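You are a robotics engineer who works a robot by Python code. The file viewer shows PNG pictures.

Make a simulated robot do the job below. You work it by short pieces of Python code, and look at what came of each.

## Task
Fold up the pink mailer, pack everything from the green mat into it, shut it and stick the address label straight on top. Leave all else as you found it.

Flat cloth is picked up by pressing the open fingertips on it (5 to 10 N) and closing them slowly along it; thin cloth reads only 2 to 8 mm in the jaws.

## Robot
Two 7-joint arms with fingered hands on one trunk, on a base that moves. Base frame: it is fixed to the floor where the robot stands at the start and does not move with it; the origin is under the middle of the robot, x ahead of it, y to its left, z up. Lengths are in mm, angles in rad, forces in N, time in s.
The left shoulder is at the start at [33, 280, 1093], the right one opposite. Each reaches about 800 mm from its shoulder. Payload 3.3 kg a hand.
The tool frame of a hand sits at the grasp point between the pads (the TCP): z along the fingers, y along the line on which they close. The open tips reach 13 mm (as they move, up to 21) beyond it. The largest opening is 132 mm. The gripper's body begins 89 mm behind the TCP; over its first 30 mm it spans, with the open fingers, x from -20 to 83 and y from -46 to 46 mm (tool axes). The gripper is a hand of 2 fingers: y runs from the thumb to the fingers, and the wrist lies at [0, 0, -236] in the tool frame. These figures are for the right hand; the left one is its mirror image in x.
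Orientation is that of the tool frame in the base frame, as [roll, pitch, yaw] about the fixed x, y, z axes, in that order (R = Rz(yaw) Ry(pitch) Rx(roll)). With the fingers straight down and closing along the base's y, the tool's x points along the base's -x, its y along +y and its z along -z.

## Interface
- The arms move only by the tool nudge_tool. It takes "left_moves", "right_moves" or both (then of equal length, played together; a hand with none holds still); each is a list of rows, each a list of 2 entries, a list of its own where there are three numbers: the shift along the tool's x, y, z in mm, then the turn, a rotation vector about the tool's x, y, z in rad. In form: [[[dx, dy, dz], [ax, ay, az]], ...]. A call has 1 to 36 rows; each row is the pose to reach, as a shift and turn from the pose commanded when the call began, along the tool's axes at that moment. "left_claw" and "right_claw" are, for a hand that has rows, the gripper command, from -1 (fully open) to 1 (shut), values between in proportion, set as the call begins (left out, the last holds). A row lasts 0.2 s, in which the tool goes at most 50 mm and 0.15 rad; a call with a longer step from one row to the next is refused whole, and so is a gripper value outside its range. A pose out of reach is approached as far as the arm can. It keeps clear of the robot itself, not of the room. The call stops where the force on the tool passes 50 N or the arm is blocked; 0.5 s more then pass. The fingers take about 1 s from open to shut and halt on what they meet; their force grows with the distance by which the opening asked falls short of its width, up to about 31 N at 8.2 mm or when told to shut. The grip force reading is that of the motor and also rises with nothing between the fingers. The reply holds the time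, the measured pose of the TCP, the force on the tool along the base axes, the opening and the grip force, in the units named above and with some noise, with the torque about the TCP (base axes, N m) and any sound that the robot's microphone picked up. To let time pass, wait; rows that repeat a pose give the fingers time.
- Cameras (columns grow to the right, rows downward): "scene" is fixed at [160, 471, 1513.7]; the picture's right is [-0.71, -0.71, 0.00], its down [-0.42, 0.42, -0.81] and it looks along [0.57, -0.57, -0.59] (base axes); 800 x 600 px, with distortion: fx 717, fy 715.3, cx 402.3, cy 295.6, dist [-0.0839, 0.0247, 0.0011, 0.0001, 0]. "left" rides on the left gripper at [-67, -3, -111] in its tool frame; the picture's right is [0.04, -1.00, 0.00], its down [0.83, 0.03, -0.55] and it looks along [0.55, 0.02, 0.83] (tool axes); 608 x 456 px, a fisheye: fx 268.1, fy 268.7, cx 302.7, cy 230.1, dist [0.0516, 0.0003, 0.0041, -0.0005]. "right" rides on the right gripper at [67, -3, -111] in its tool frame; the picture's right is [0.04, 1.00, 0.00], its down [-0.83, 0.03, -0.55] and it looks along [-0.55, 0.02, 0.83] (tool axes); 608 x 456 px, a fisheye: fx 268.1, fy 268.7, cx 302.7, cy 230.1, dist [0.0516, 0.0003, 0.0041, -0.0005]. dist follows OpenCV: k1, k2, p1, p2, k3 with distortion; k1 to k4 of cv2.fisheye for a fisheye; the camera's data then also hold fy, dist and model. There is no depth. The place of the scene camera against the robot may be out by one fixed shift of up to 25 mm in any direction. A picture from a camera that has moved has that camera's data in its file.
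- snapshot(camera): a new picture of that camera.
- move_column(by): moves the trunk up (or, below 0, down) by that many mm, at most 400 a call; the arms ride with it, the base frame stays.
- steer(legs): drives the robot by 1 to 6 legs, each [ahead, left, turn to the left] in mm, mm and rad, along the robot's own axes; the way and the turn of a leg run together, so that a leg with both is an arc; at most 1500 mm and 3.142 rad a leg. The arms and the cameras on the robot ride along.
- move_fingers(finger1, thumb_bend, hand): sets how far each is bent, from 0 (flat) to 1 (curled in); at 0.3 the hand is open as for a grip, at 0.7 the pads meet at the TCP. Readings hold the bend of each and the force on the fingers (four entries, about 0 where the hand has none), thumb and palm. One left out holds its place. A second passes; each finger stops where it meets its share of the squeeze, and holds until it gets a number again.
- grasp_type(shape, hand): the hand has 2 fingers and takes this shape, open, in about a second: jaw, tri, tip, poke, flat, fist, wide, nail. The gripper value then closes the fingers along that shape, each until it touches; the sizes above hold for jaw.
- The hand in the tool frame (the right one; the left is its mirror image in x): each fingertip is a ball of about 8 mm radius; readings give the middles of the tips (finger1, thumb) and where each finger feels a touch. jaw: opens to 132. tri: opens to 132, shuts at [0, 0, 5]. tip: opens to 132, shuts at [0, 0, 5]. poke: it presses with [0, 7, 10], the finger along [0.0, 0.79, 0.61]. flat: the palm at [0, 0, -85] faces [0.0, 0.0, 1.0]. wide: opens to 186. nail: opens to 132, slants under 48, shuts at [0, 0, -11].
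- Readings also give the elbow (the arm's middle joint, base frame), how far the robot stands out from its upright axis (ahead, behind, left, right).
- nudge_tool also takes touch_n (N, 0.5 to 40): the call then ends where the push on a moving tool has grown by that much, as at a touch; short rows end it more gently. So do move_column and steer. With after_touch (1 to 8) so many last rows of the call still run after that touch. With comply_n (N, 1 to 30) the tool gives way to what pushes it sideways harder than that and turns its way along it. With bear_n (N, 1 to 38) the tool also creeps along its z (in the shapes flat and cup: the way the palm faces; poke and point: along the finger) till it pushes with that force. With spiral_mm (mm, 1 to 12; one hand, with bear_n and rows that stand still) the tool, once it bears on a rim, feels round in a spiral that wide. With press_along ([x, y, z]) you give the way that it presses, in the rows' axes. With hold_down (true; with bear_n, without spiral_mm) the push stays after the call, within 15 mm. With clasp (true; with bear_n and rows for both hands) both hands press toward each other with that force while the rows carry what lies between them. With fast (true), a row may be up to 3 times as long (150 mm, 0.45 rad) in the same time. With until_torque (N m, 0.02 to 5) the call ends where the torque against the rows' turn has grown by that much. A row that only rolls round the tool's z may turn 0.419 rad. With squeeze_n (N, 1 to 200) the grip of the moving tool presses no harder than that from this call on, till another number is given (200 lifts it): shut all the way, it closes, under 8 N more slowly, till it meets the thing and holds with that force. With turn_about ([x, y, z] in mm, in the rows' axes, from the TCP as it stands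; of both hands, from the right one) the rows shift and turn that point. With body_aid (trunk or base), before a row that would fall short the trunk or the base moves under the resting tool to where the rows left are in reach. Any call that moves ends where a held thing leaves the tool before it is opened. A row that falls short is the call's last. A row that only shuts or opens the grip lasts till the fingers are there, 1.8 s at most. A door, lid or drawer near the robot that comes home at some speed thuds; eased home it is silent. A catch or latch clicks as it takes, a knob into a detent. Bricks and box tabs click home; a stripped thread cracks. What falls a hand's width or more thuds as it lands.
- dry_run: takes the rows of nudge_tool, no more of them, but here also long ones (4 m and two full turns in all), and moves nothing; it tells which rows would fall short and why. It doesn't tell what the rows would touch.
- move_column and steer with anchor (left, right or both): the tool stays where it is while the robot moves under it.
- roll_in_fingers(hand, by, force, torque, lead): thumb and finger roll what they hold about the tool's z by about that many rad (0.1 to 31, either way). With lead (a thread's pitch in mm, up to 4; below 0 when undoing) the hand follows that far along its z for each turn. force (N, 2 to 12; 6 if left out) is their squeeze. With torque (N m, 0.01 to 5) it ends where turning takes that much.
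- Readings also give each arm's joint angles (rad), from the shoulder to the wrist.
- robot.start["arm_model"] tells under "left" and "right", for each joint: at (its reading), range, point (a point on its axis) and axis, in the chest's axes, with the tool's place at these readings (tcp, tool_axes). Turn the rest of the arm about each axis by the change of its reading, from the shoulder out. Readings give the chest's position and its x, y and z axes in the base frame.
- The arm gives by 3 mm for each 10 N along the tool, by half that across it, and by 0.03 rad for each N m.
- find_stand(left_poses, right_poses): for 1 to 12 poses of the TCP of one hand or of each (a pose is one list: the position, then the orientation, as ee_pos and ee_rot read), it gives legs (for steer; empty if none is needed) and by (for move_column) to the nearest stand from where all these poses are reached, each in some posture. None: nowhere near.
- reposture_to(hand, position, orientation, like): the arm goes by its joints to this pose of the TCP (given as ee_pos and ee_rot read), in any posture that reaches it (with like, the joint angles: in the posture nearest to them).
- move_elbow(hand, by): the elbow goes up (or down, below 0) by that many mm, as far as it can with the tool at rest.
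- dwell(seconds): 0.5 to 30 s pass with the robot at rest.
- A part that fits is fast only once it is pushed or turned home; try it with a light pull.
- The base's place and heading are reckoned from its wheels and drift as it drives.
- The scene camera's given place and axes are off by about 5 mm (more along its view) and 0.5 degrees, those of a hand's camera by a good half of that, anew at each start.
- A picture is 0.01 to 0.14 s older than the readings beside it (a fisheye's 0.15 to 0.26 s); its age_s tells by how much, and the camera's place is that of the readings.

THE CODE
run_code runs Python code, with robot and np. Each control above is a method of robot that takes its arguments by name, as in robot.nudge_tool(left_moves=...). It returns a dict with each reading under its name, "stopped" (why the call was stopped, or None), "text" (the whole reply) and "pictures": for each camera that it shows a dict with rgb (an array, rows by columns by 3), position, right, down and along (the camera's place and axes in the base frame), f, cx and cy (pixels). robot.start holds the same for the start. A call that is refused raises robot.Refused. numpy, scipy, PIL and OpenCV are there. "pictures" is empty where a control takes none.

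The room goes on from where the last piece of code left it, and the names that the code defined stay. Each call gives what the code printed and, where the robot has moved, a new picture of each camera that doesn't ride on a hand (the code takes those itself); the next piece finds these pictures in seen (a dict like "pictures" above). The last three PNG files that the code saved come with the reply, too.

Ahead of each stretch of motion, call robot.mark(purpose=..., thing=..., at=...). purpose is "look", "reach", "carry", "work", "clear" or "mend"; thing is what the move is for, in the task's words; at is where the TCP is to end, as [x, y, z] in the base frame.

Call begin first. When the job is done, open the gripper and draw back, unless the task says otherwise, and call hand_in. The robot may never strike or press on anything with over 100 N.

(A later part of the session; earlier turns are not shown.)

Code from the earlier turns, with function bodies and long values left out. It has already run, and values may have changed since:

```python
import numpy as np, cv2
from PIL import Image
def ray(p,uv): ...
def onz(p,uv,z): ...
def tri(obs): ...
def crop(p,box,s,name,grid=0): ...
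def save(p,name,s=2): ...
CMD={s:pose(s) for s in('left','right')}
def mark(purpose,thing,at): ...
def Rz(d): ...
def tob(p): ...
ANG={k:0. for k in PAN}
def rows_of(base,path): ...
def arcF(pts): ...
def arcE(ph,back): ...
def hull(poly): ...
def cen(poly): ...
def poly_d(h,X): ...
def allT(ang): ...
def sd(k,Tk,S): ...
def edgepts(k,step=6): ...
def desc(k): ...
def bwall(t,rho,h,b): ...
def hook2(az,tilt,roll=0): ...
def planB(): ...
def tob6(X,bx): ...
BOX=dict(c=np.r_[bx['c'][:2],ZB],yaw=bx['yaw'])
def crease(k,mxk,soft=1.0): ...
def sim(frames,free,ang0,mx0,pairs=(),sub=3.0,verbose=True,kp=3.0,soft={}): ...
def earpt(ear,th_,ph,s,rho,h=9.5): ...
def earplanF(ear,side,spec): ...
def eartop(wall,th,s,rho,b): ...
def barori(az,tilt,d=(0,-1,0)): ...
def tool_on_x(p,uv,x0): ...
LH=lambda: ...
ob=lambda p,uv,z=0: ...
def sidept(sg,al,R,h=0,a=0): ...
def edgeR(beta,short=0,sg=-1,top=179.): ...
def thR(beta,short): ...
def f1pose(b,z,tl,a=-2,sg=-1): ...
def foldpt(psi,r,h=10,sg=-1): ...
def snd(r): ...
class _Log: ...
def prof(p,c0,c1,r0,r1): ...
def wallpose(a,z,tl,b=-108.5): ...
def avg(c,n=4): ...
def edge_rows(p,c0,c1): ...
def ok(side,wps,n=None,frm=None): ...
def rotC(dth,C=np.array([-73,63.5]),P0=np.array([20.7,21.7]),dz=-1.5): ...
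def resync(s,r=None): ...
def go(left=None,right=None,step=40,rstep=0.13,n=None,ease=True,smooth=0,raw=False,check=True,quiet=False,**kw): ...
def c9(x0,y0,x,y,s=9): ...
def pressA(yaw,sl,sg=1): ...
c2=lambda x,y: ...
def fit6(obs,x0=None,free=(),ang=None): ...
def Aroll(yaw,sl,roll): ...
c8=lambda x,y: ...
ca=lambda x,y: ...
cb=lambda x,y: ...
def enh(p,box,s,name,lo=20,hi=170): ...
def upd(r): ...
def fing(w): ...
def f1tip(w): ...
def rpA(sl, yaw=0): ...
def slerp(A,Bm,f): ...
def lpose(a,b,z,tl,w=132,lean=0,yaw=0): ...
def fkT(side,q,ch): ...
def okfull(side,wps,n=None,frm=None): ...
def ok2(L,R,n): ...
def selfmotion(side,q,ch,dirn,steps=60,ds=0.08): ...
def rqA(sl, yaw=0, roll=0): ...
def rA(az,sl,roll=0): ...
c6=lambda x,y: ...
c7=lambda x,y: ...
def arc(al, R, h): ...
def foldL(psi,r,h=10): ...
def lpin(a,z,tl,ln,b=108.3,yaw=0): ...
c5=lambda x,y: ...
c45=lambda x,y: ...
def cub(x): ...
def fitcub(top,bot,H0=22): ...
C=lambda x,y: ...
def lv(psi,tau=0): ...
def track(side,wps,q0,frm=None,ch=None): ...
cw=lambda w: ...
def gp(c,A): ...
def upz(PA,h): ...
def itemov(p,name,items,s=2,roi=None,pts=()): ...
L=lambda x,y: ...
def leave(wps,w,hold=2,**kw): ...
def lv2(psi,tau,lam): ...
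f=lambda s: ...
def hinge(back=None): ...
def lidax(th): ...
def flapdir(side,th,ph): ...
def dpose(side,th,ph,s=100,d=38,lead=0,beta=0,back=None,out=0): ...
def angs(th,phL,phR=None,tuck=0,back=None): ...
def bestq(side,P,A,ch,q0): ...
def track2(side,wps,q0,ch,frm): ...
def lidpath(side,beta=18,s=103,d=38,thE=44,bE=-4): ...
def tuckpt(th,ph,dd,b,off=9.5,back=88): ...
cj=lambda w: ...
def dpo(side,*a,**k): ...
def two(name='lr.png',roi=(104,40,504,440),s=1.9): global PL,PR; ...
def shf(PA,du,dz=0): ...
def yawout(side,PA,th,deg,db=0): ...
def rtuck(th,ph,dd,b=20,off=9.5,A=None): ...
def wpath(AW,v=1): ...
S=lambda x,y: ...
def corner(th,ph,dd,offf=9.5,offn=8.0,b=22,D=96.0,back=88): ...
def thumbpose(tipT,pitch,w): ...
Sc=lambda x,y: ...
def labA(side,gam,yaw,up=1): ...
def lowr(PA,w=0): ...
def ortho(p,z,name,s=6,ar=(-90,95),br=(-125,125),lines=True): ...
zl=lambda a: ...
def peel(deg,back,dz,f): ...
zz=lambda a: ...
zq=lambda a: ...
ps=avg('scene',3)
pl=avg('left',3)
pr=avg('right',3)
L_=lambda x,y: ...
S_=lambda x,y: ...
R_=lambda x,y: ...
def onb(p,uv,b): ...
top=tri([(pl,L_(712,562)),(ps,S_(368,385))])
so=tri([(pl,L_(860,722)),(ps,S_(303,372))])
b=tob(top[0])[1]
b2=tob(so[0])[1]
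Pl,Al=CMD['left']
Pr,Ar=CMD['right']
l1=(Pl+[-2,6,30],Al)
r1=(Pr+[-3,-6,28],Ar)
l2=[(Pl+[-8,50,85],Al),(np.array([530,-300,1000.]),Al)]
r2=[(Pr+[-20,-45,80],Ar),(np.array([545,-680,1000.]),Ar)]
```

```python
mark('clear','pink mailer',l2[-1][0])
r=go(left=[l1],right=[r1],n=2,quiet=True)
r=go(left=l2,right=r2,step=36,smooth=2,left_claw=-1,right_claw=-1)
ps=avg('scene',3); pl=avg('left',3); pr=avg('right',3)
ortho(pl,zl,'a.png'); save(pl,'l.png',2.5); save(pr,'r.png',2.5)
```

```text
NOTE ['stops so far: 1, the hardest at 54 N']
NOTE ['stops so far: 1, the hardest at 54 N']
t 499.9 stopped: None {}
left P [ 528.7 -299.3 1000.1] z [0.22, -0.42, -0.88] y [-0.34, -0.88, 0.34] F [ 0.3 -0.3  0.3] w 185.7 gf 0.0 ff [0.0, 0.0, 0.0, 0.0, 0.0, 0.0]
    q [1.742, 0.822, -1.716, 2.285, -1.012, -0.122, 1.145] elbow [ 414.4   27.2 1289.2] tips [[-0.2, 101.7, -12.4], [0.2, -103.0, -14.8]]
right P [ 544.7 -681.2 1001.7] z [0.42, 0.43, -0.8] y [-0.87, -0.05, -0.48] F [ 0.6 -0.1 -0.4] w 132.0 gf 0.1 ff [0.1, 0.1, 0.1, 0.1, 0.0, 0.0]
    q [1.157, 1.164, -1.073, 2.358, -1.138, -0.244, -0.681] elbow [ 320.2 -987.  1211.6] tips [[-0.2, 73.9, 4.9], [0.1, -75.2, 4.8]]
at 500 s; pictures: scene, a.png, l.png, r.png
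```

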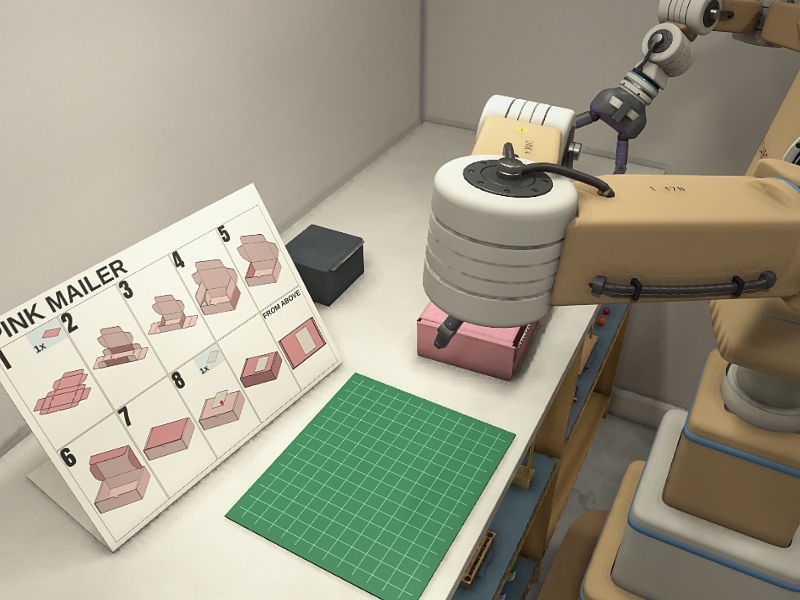

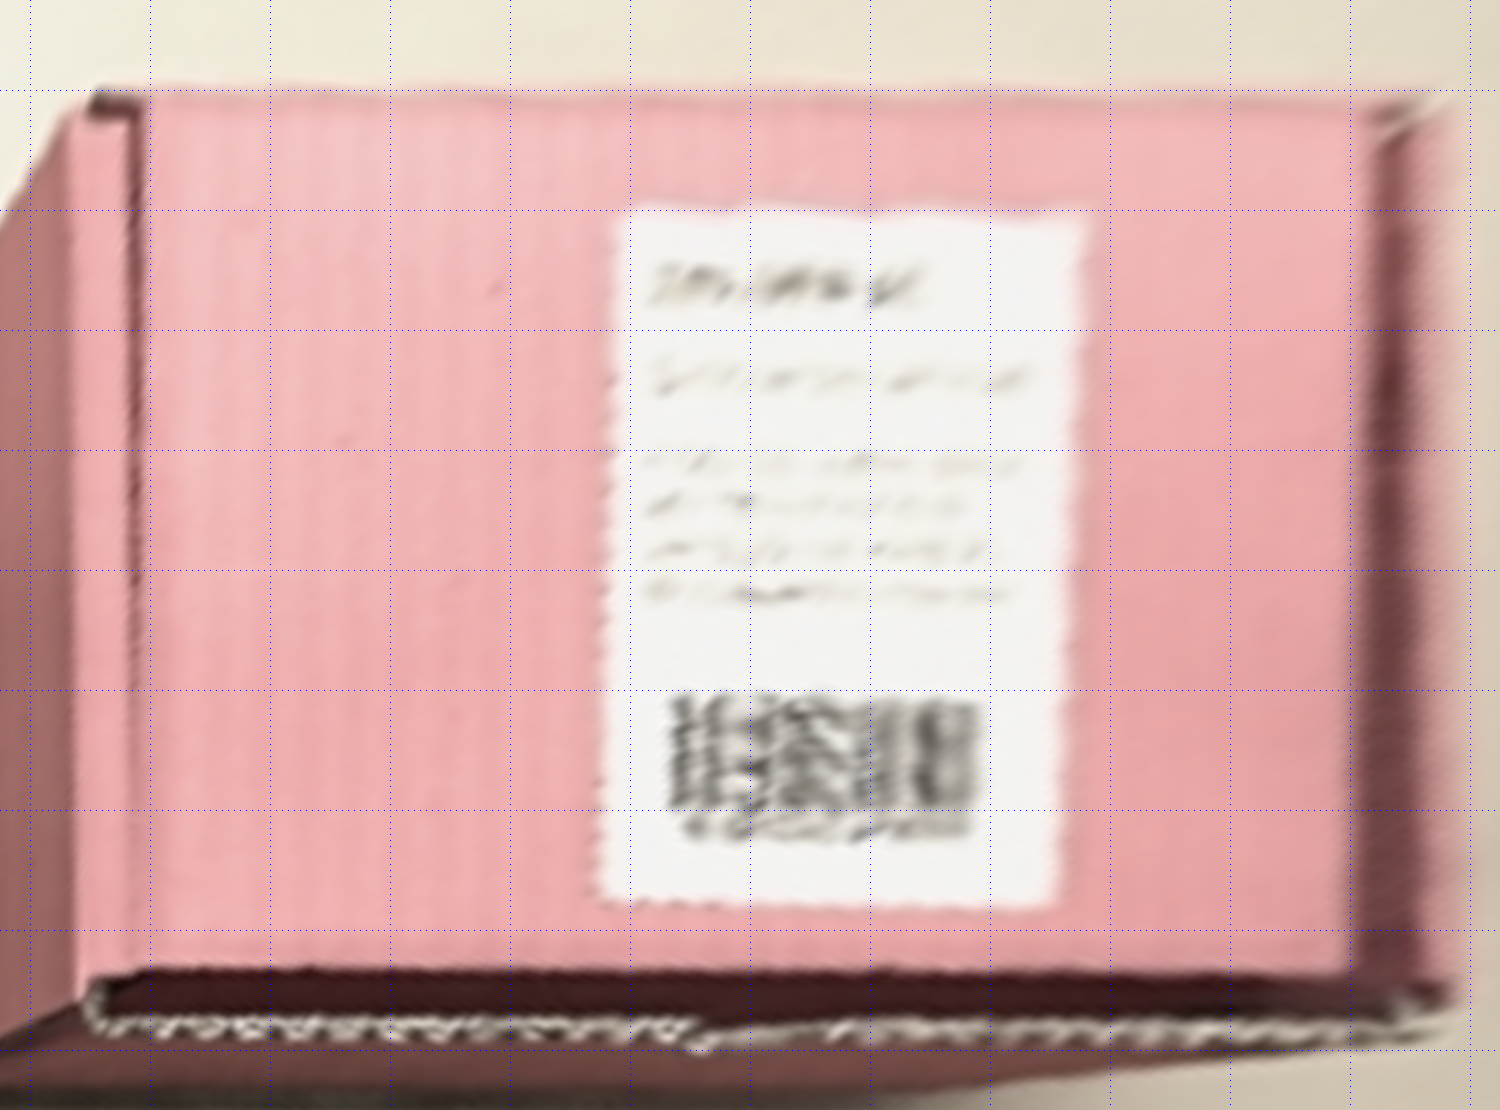

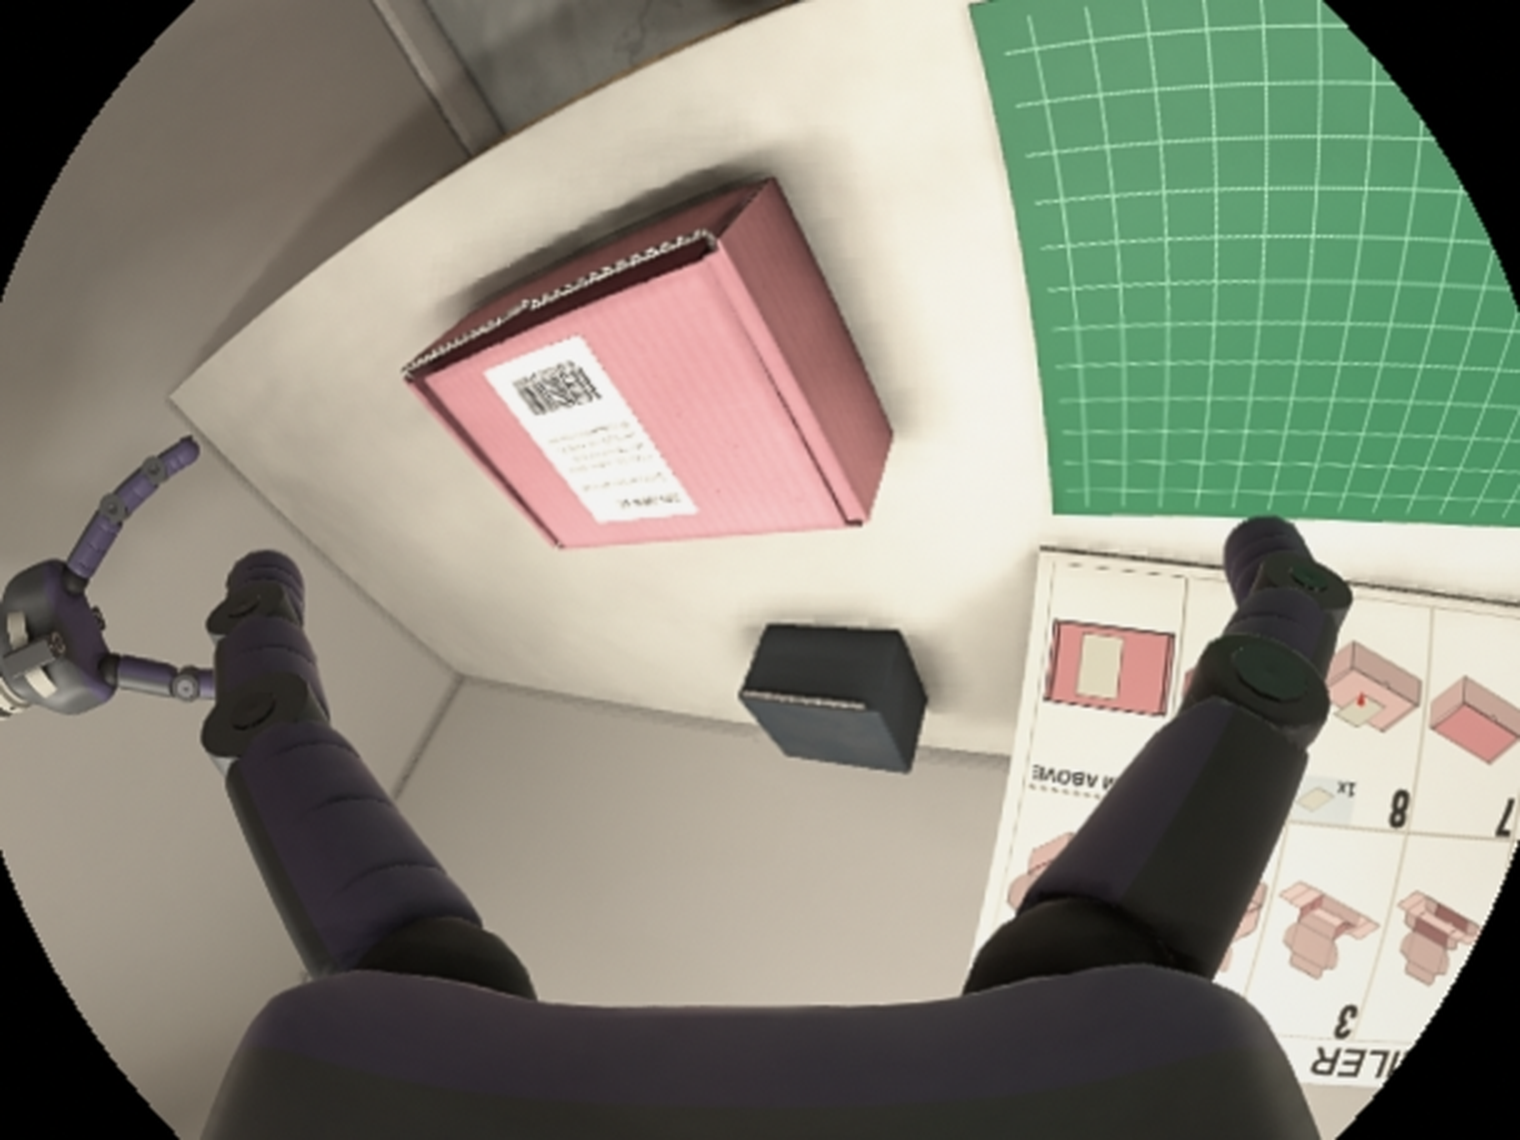

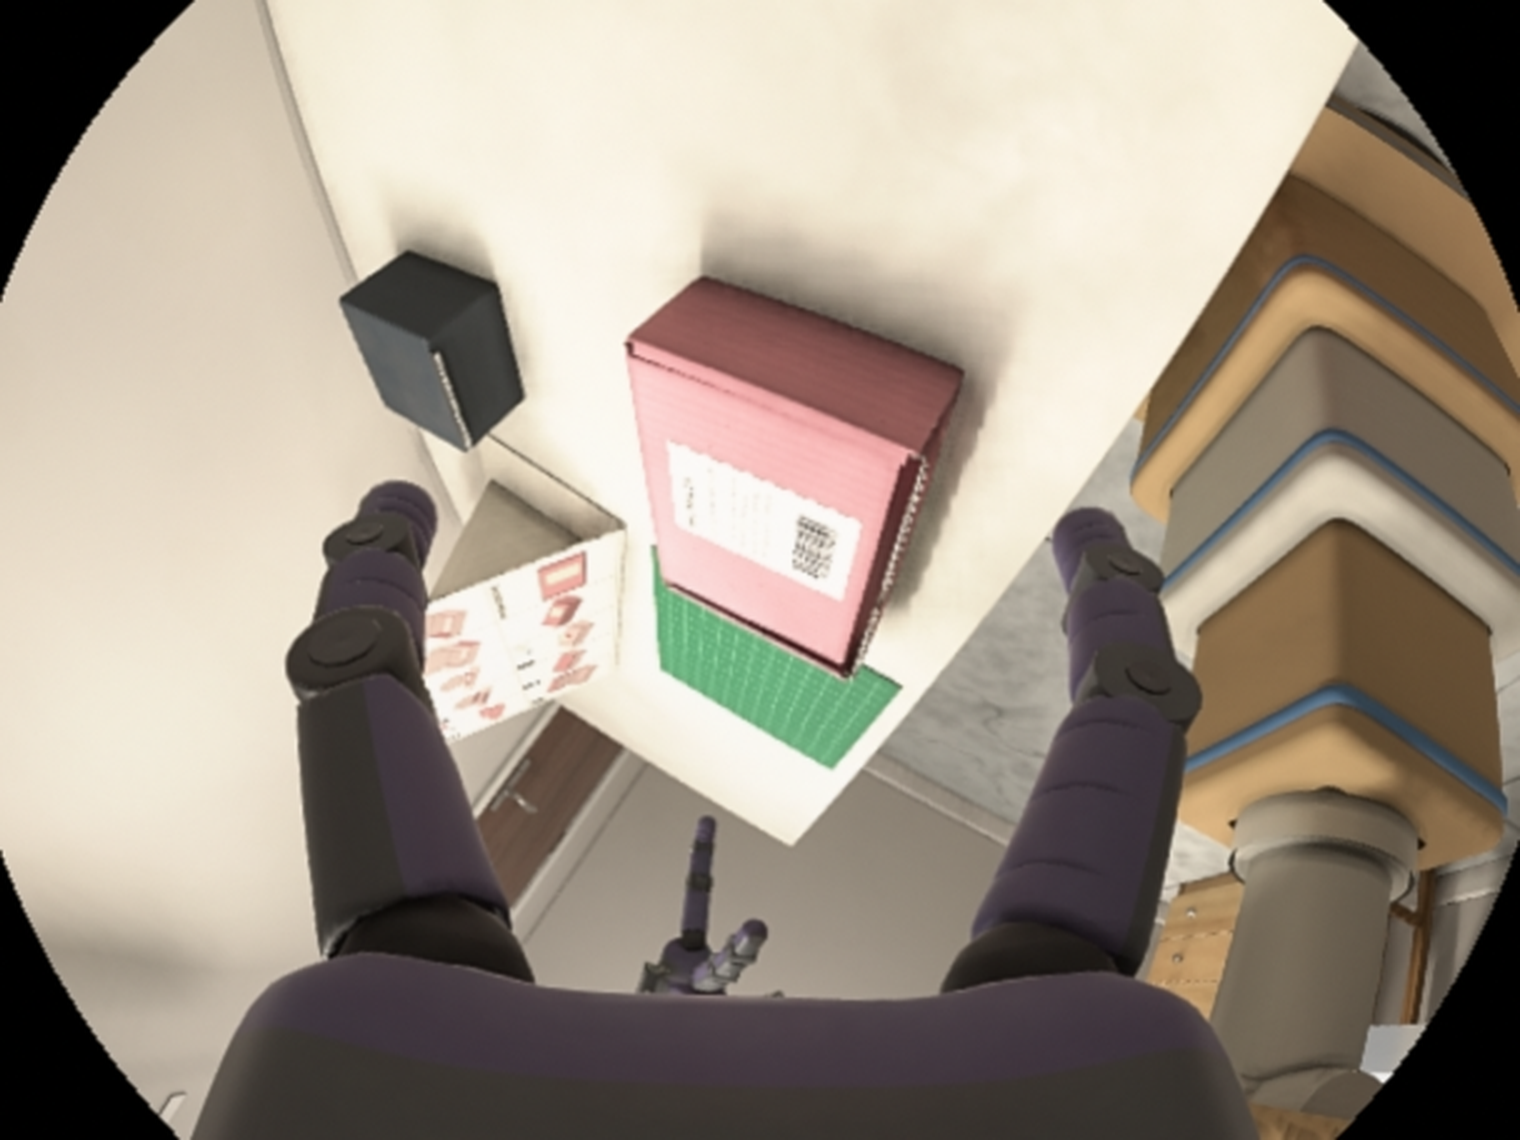

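```python
robot.dwell(seconds=2)
ps2=avg('scene',3); pl2=avg('left',3); pr2=avg('right',3)
im=ortho(pl2,zl,'a.png',lines=False).astype(float); s=6
g=im[...,1]
def edge(prof,x0):
    d=np.abs(np.gradient(cv2.GaussianBlur(prof.reshape(-1,1),(1,0),sigmaX=0.1,sigmaY=3).ravel())); k=np.argmax(d); w=d[max(k-8,0):k+9]; return x0+(w*np.arange(max(k-8,0),max(k-8,0)+len(w))).sum()/w.sum()
def slope_h(y0,y1,xs): 
    ys=[edge(g[y0:y1,x-8:x+8].mean(1),y0) for x in xs]; return np.degrees(np.arctan(np.polyfit(xs,ys,1)[0])),95-np.mean(ys)/s
def slope_v(x0,x1,ys): 
    xs=[edge(g[y-8:y+8,x0:x1].mean(0),x0) for y in ys]; return -np.degrees(np.arctan(np.polyfit(ys,xs,1)[0])),125-np.mean(xs)/s
print('label near edge',slope_h(870,940,np.arange(630,1030,20)),'far edge',slope_h(170,250,np.arange(650,1050,20)))
print('label left',slope_v(570,640,np.arange(250,880,20)),'right',slope_v(1035,1120,np.arange(250,880,20)))
print('lid front',slope_h(940,1000,np.arange(200,1300,30)),'lid back',slope_h(60,140,np.arange(200,1300,30)))
s0=robot.start['pictures']['scene']['rgb']
Image.fromarray(np.hstack([s0,ps2['rgb']])).save('cmp.png')
crop(pr2,(230,90,410,290),6,'r.png')
```

```text
label near edge (np.float64(0.7649720783321761), np.float64(-55.4005024388168)) far edge (np.float64(0.3660336436127983), np.float64(61.13813471881085))
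label left (np.float64(1.666092075206871), np.float64(23.14111164426886)) right (np.float64(2.454003208495019), np.float64(-54.7020666693476))
lid front (np.float64(0.17763636977625605), np.float64(-66.22143765642315)) lid back (np.float64(0.056930069625807496), np.float64(81.1522924152308))
at 502 s; pictures: scene, a.png, cmp.png, r.png
```

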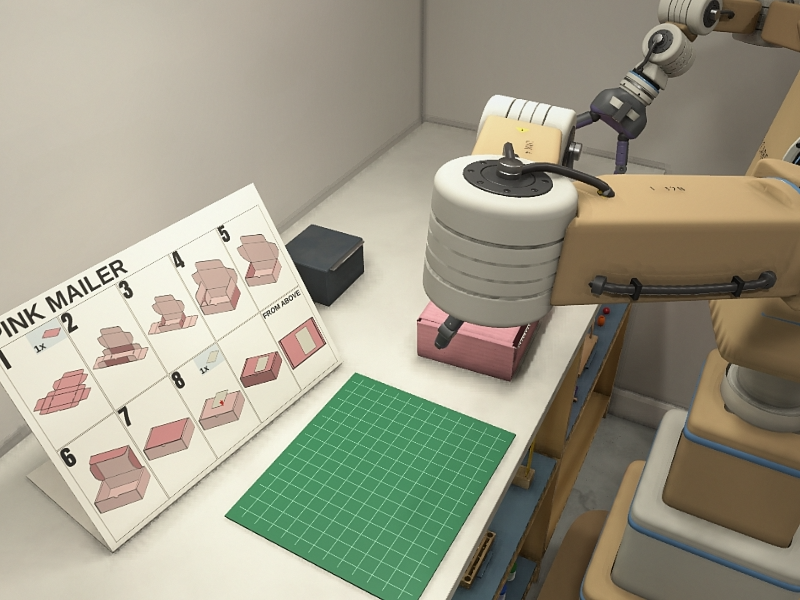

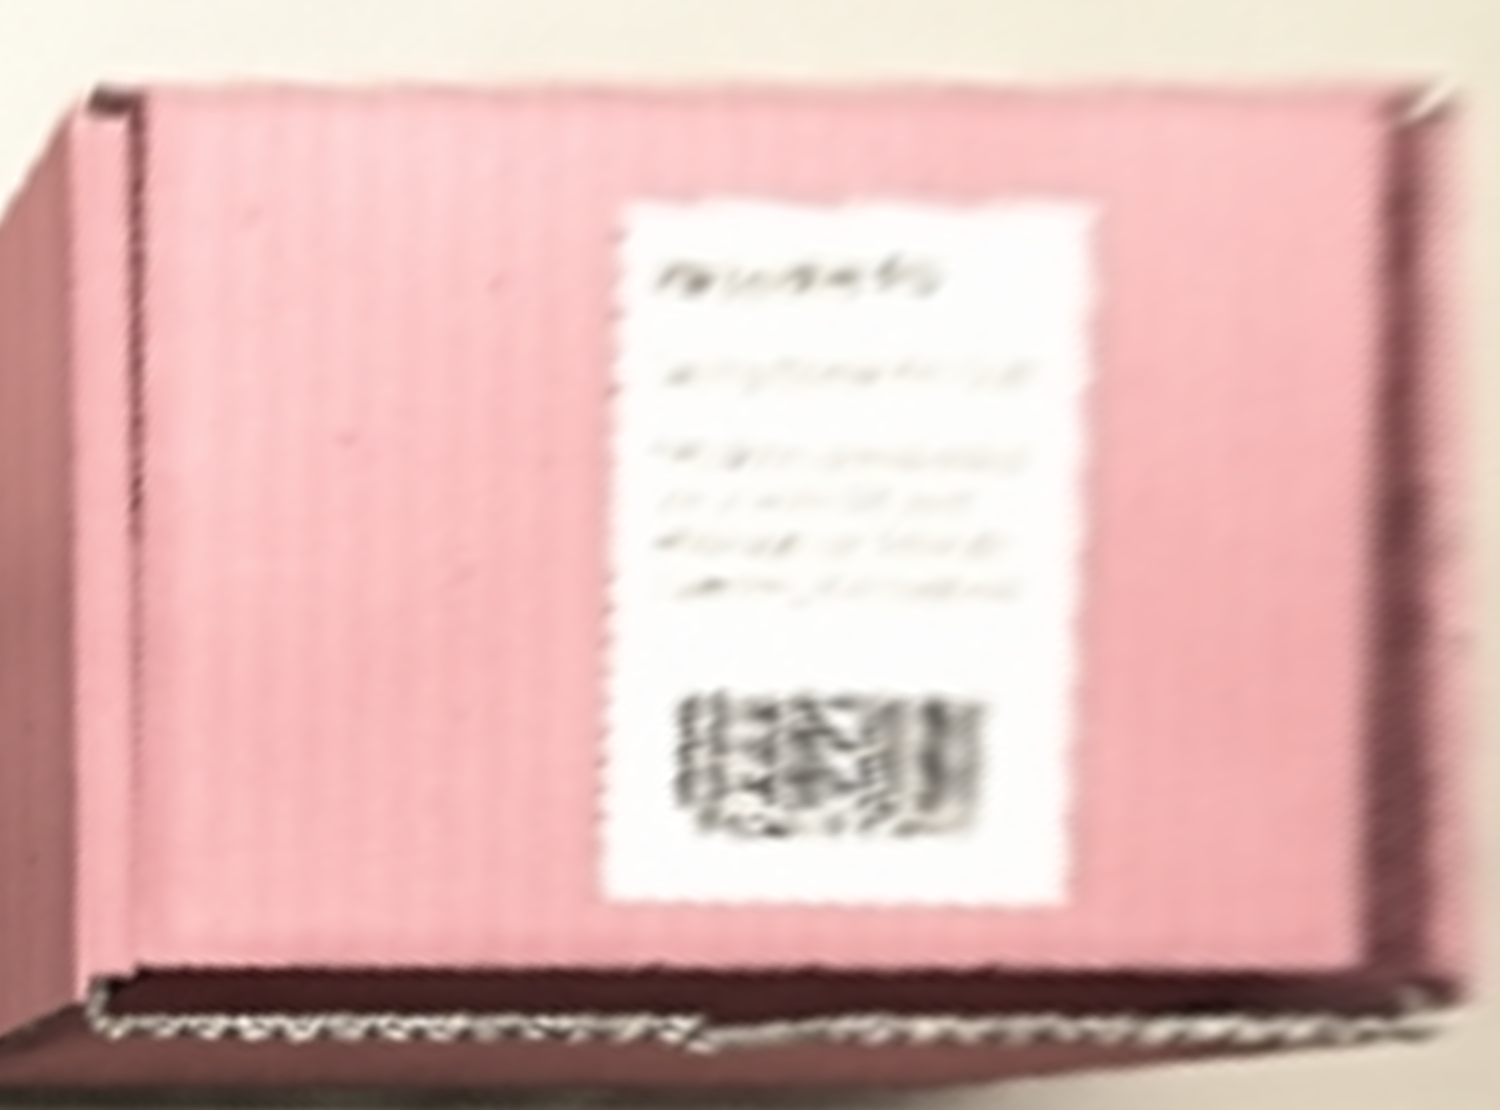

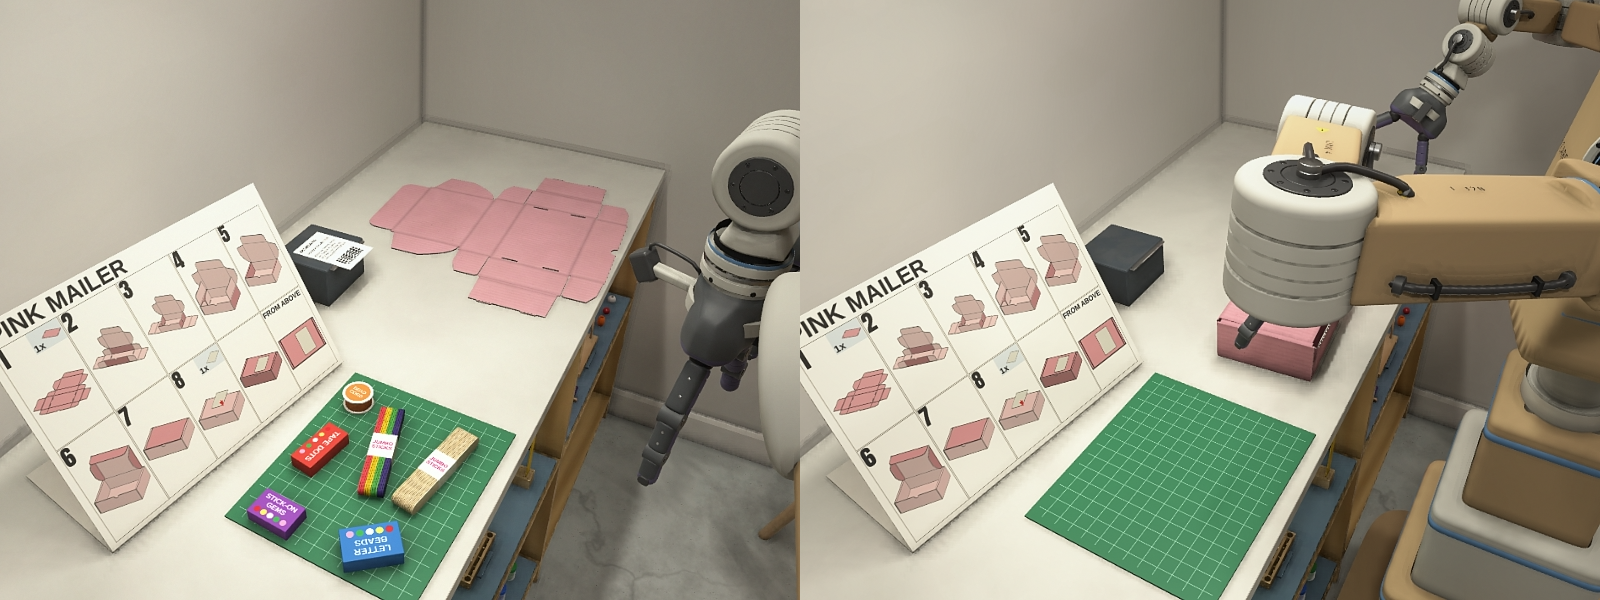

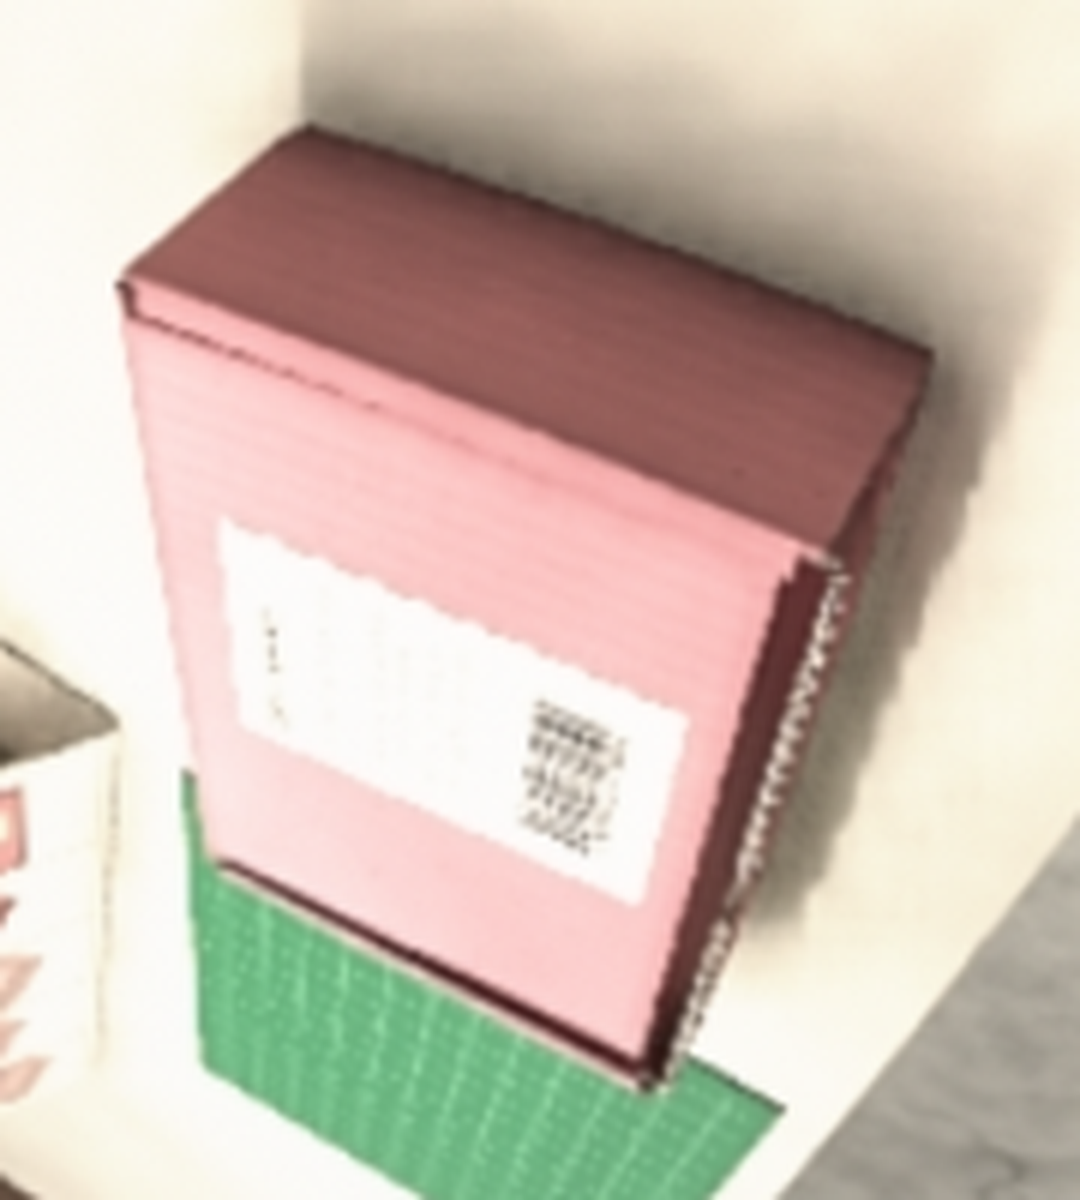

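Request:
hand_in()

```text
Handed in.
```

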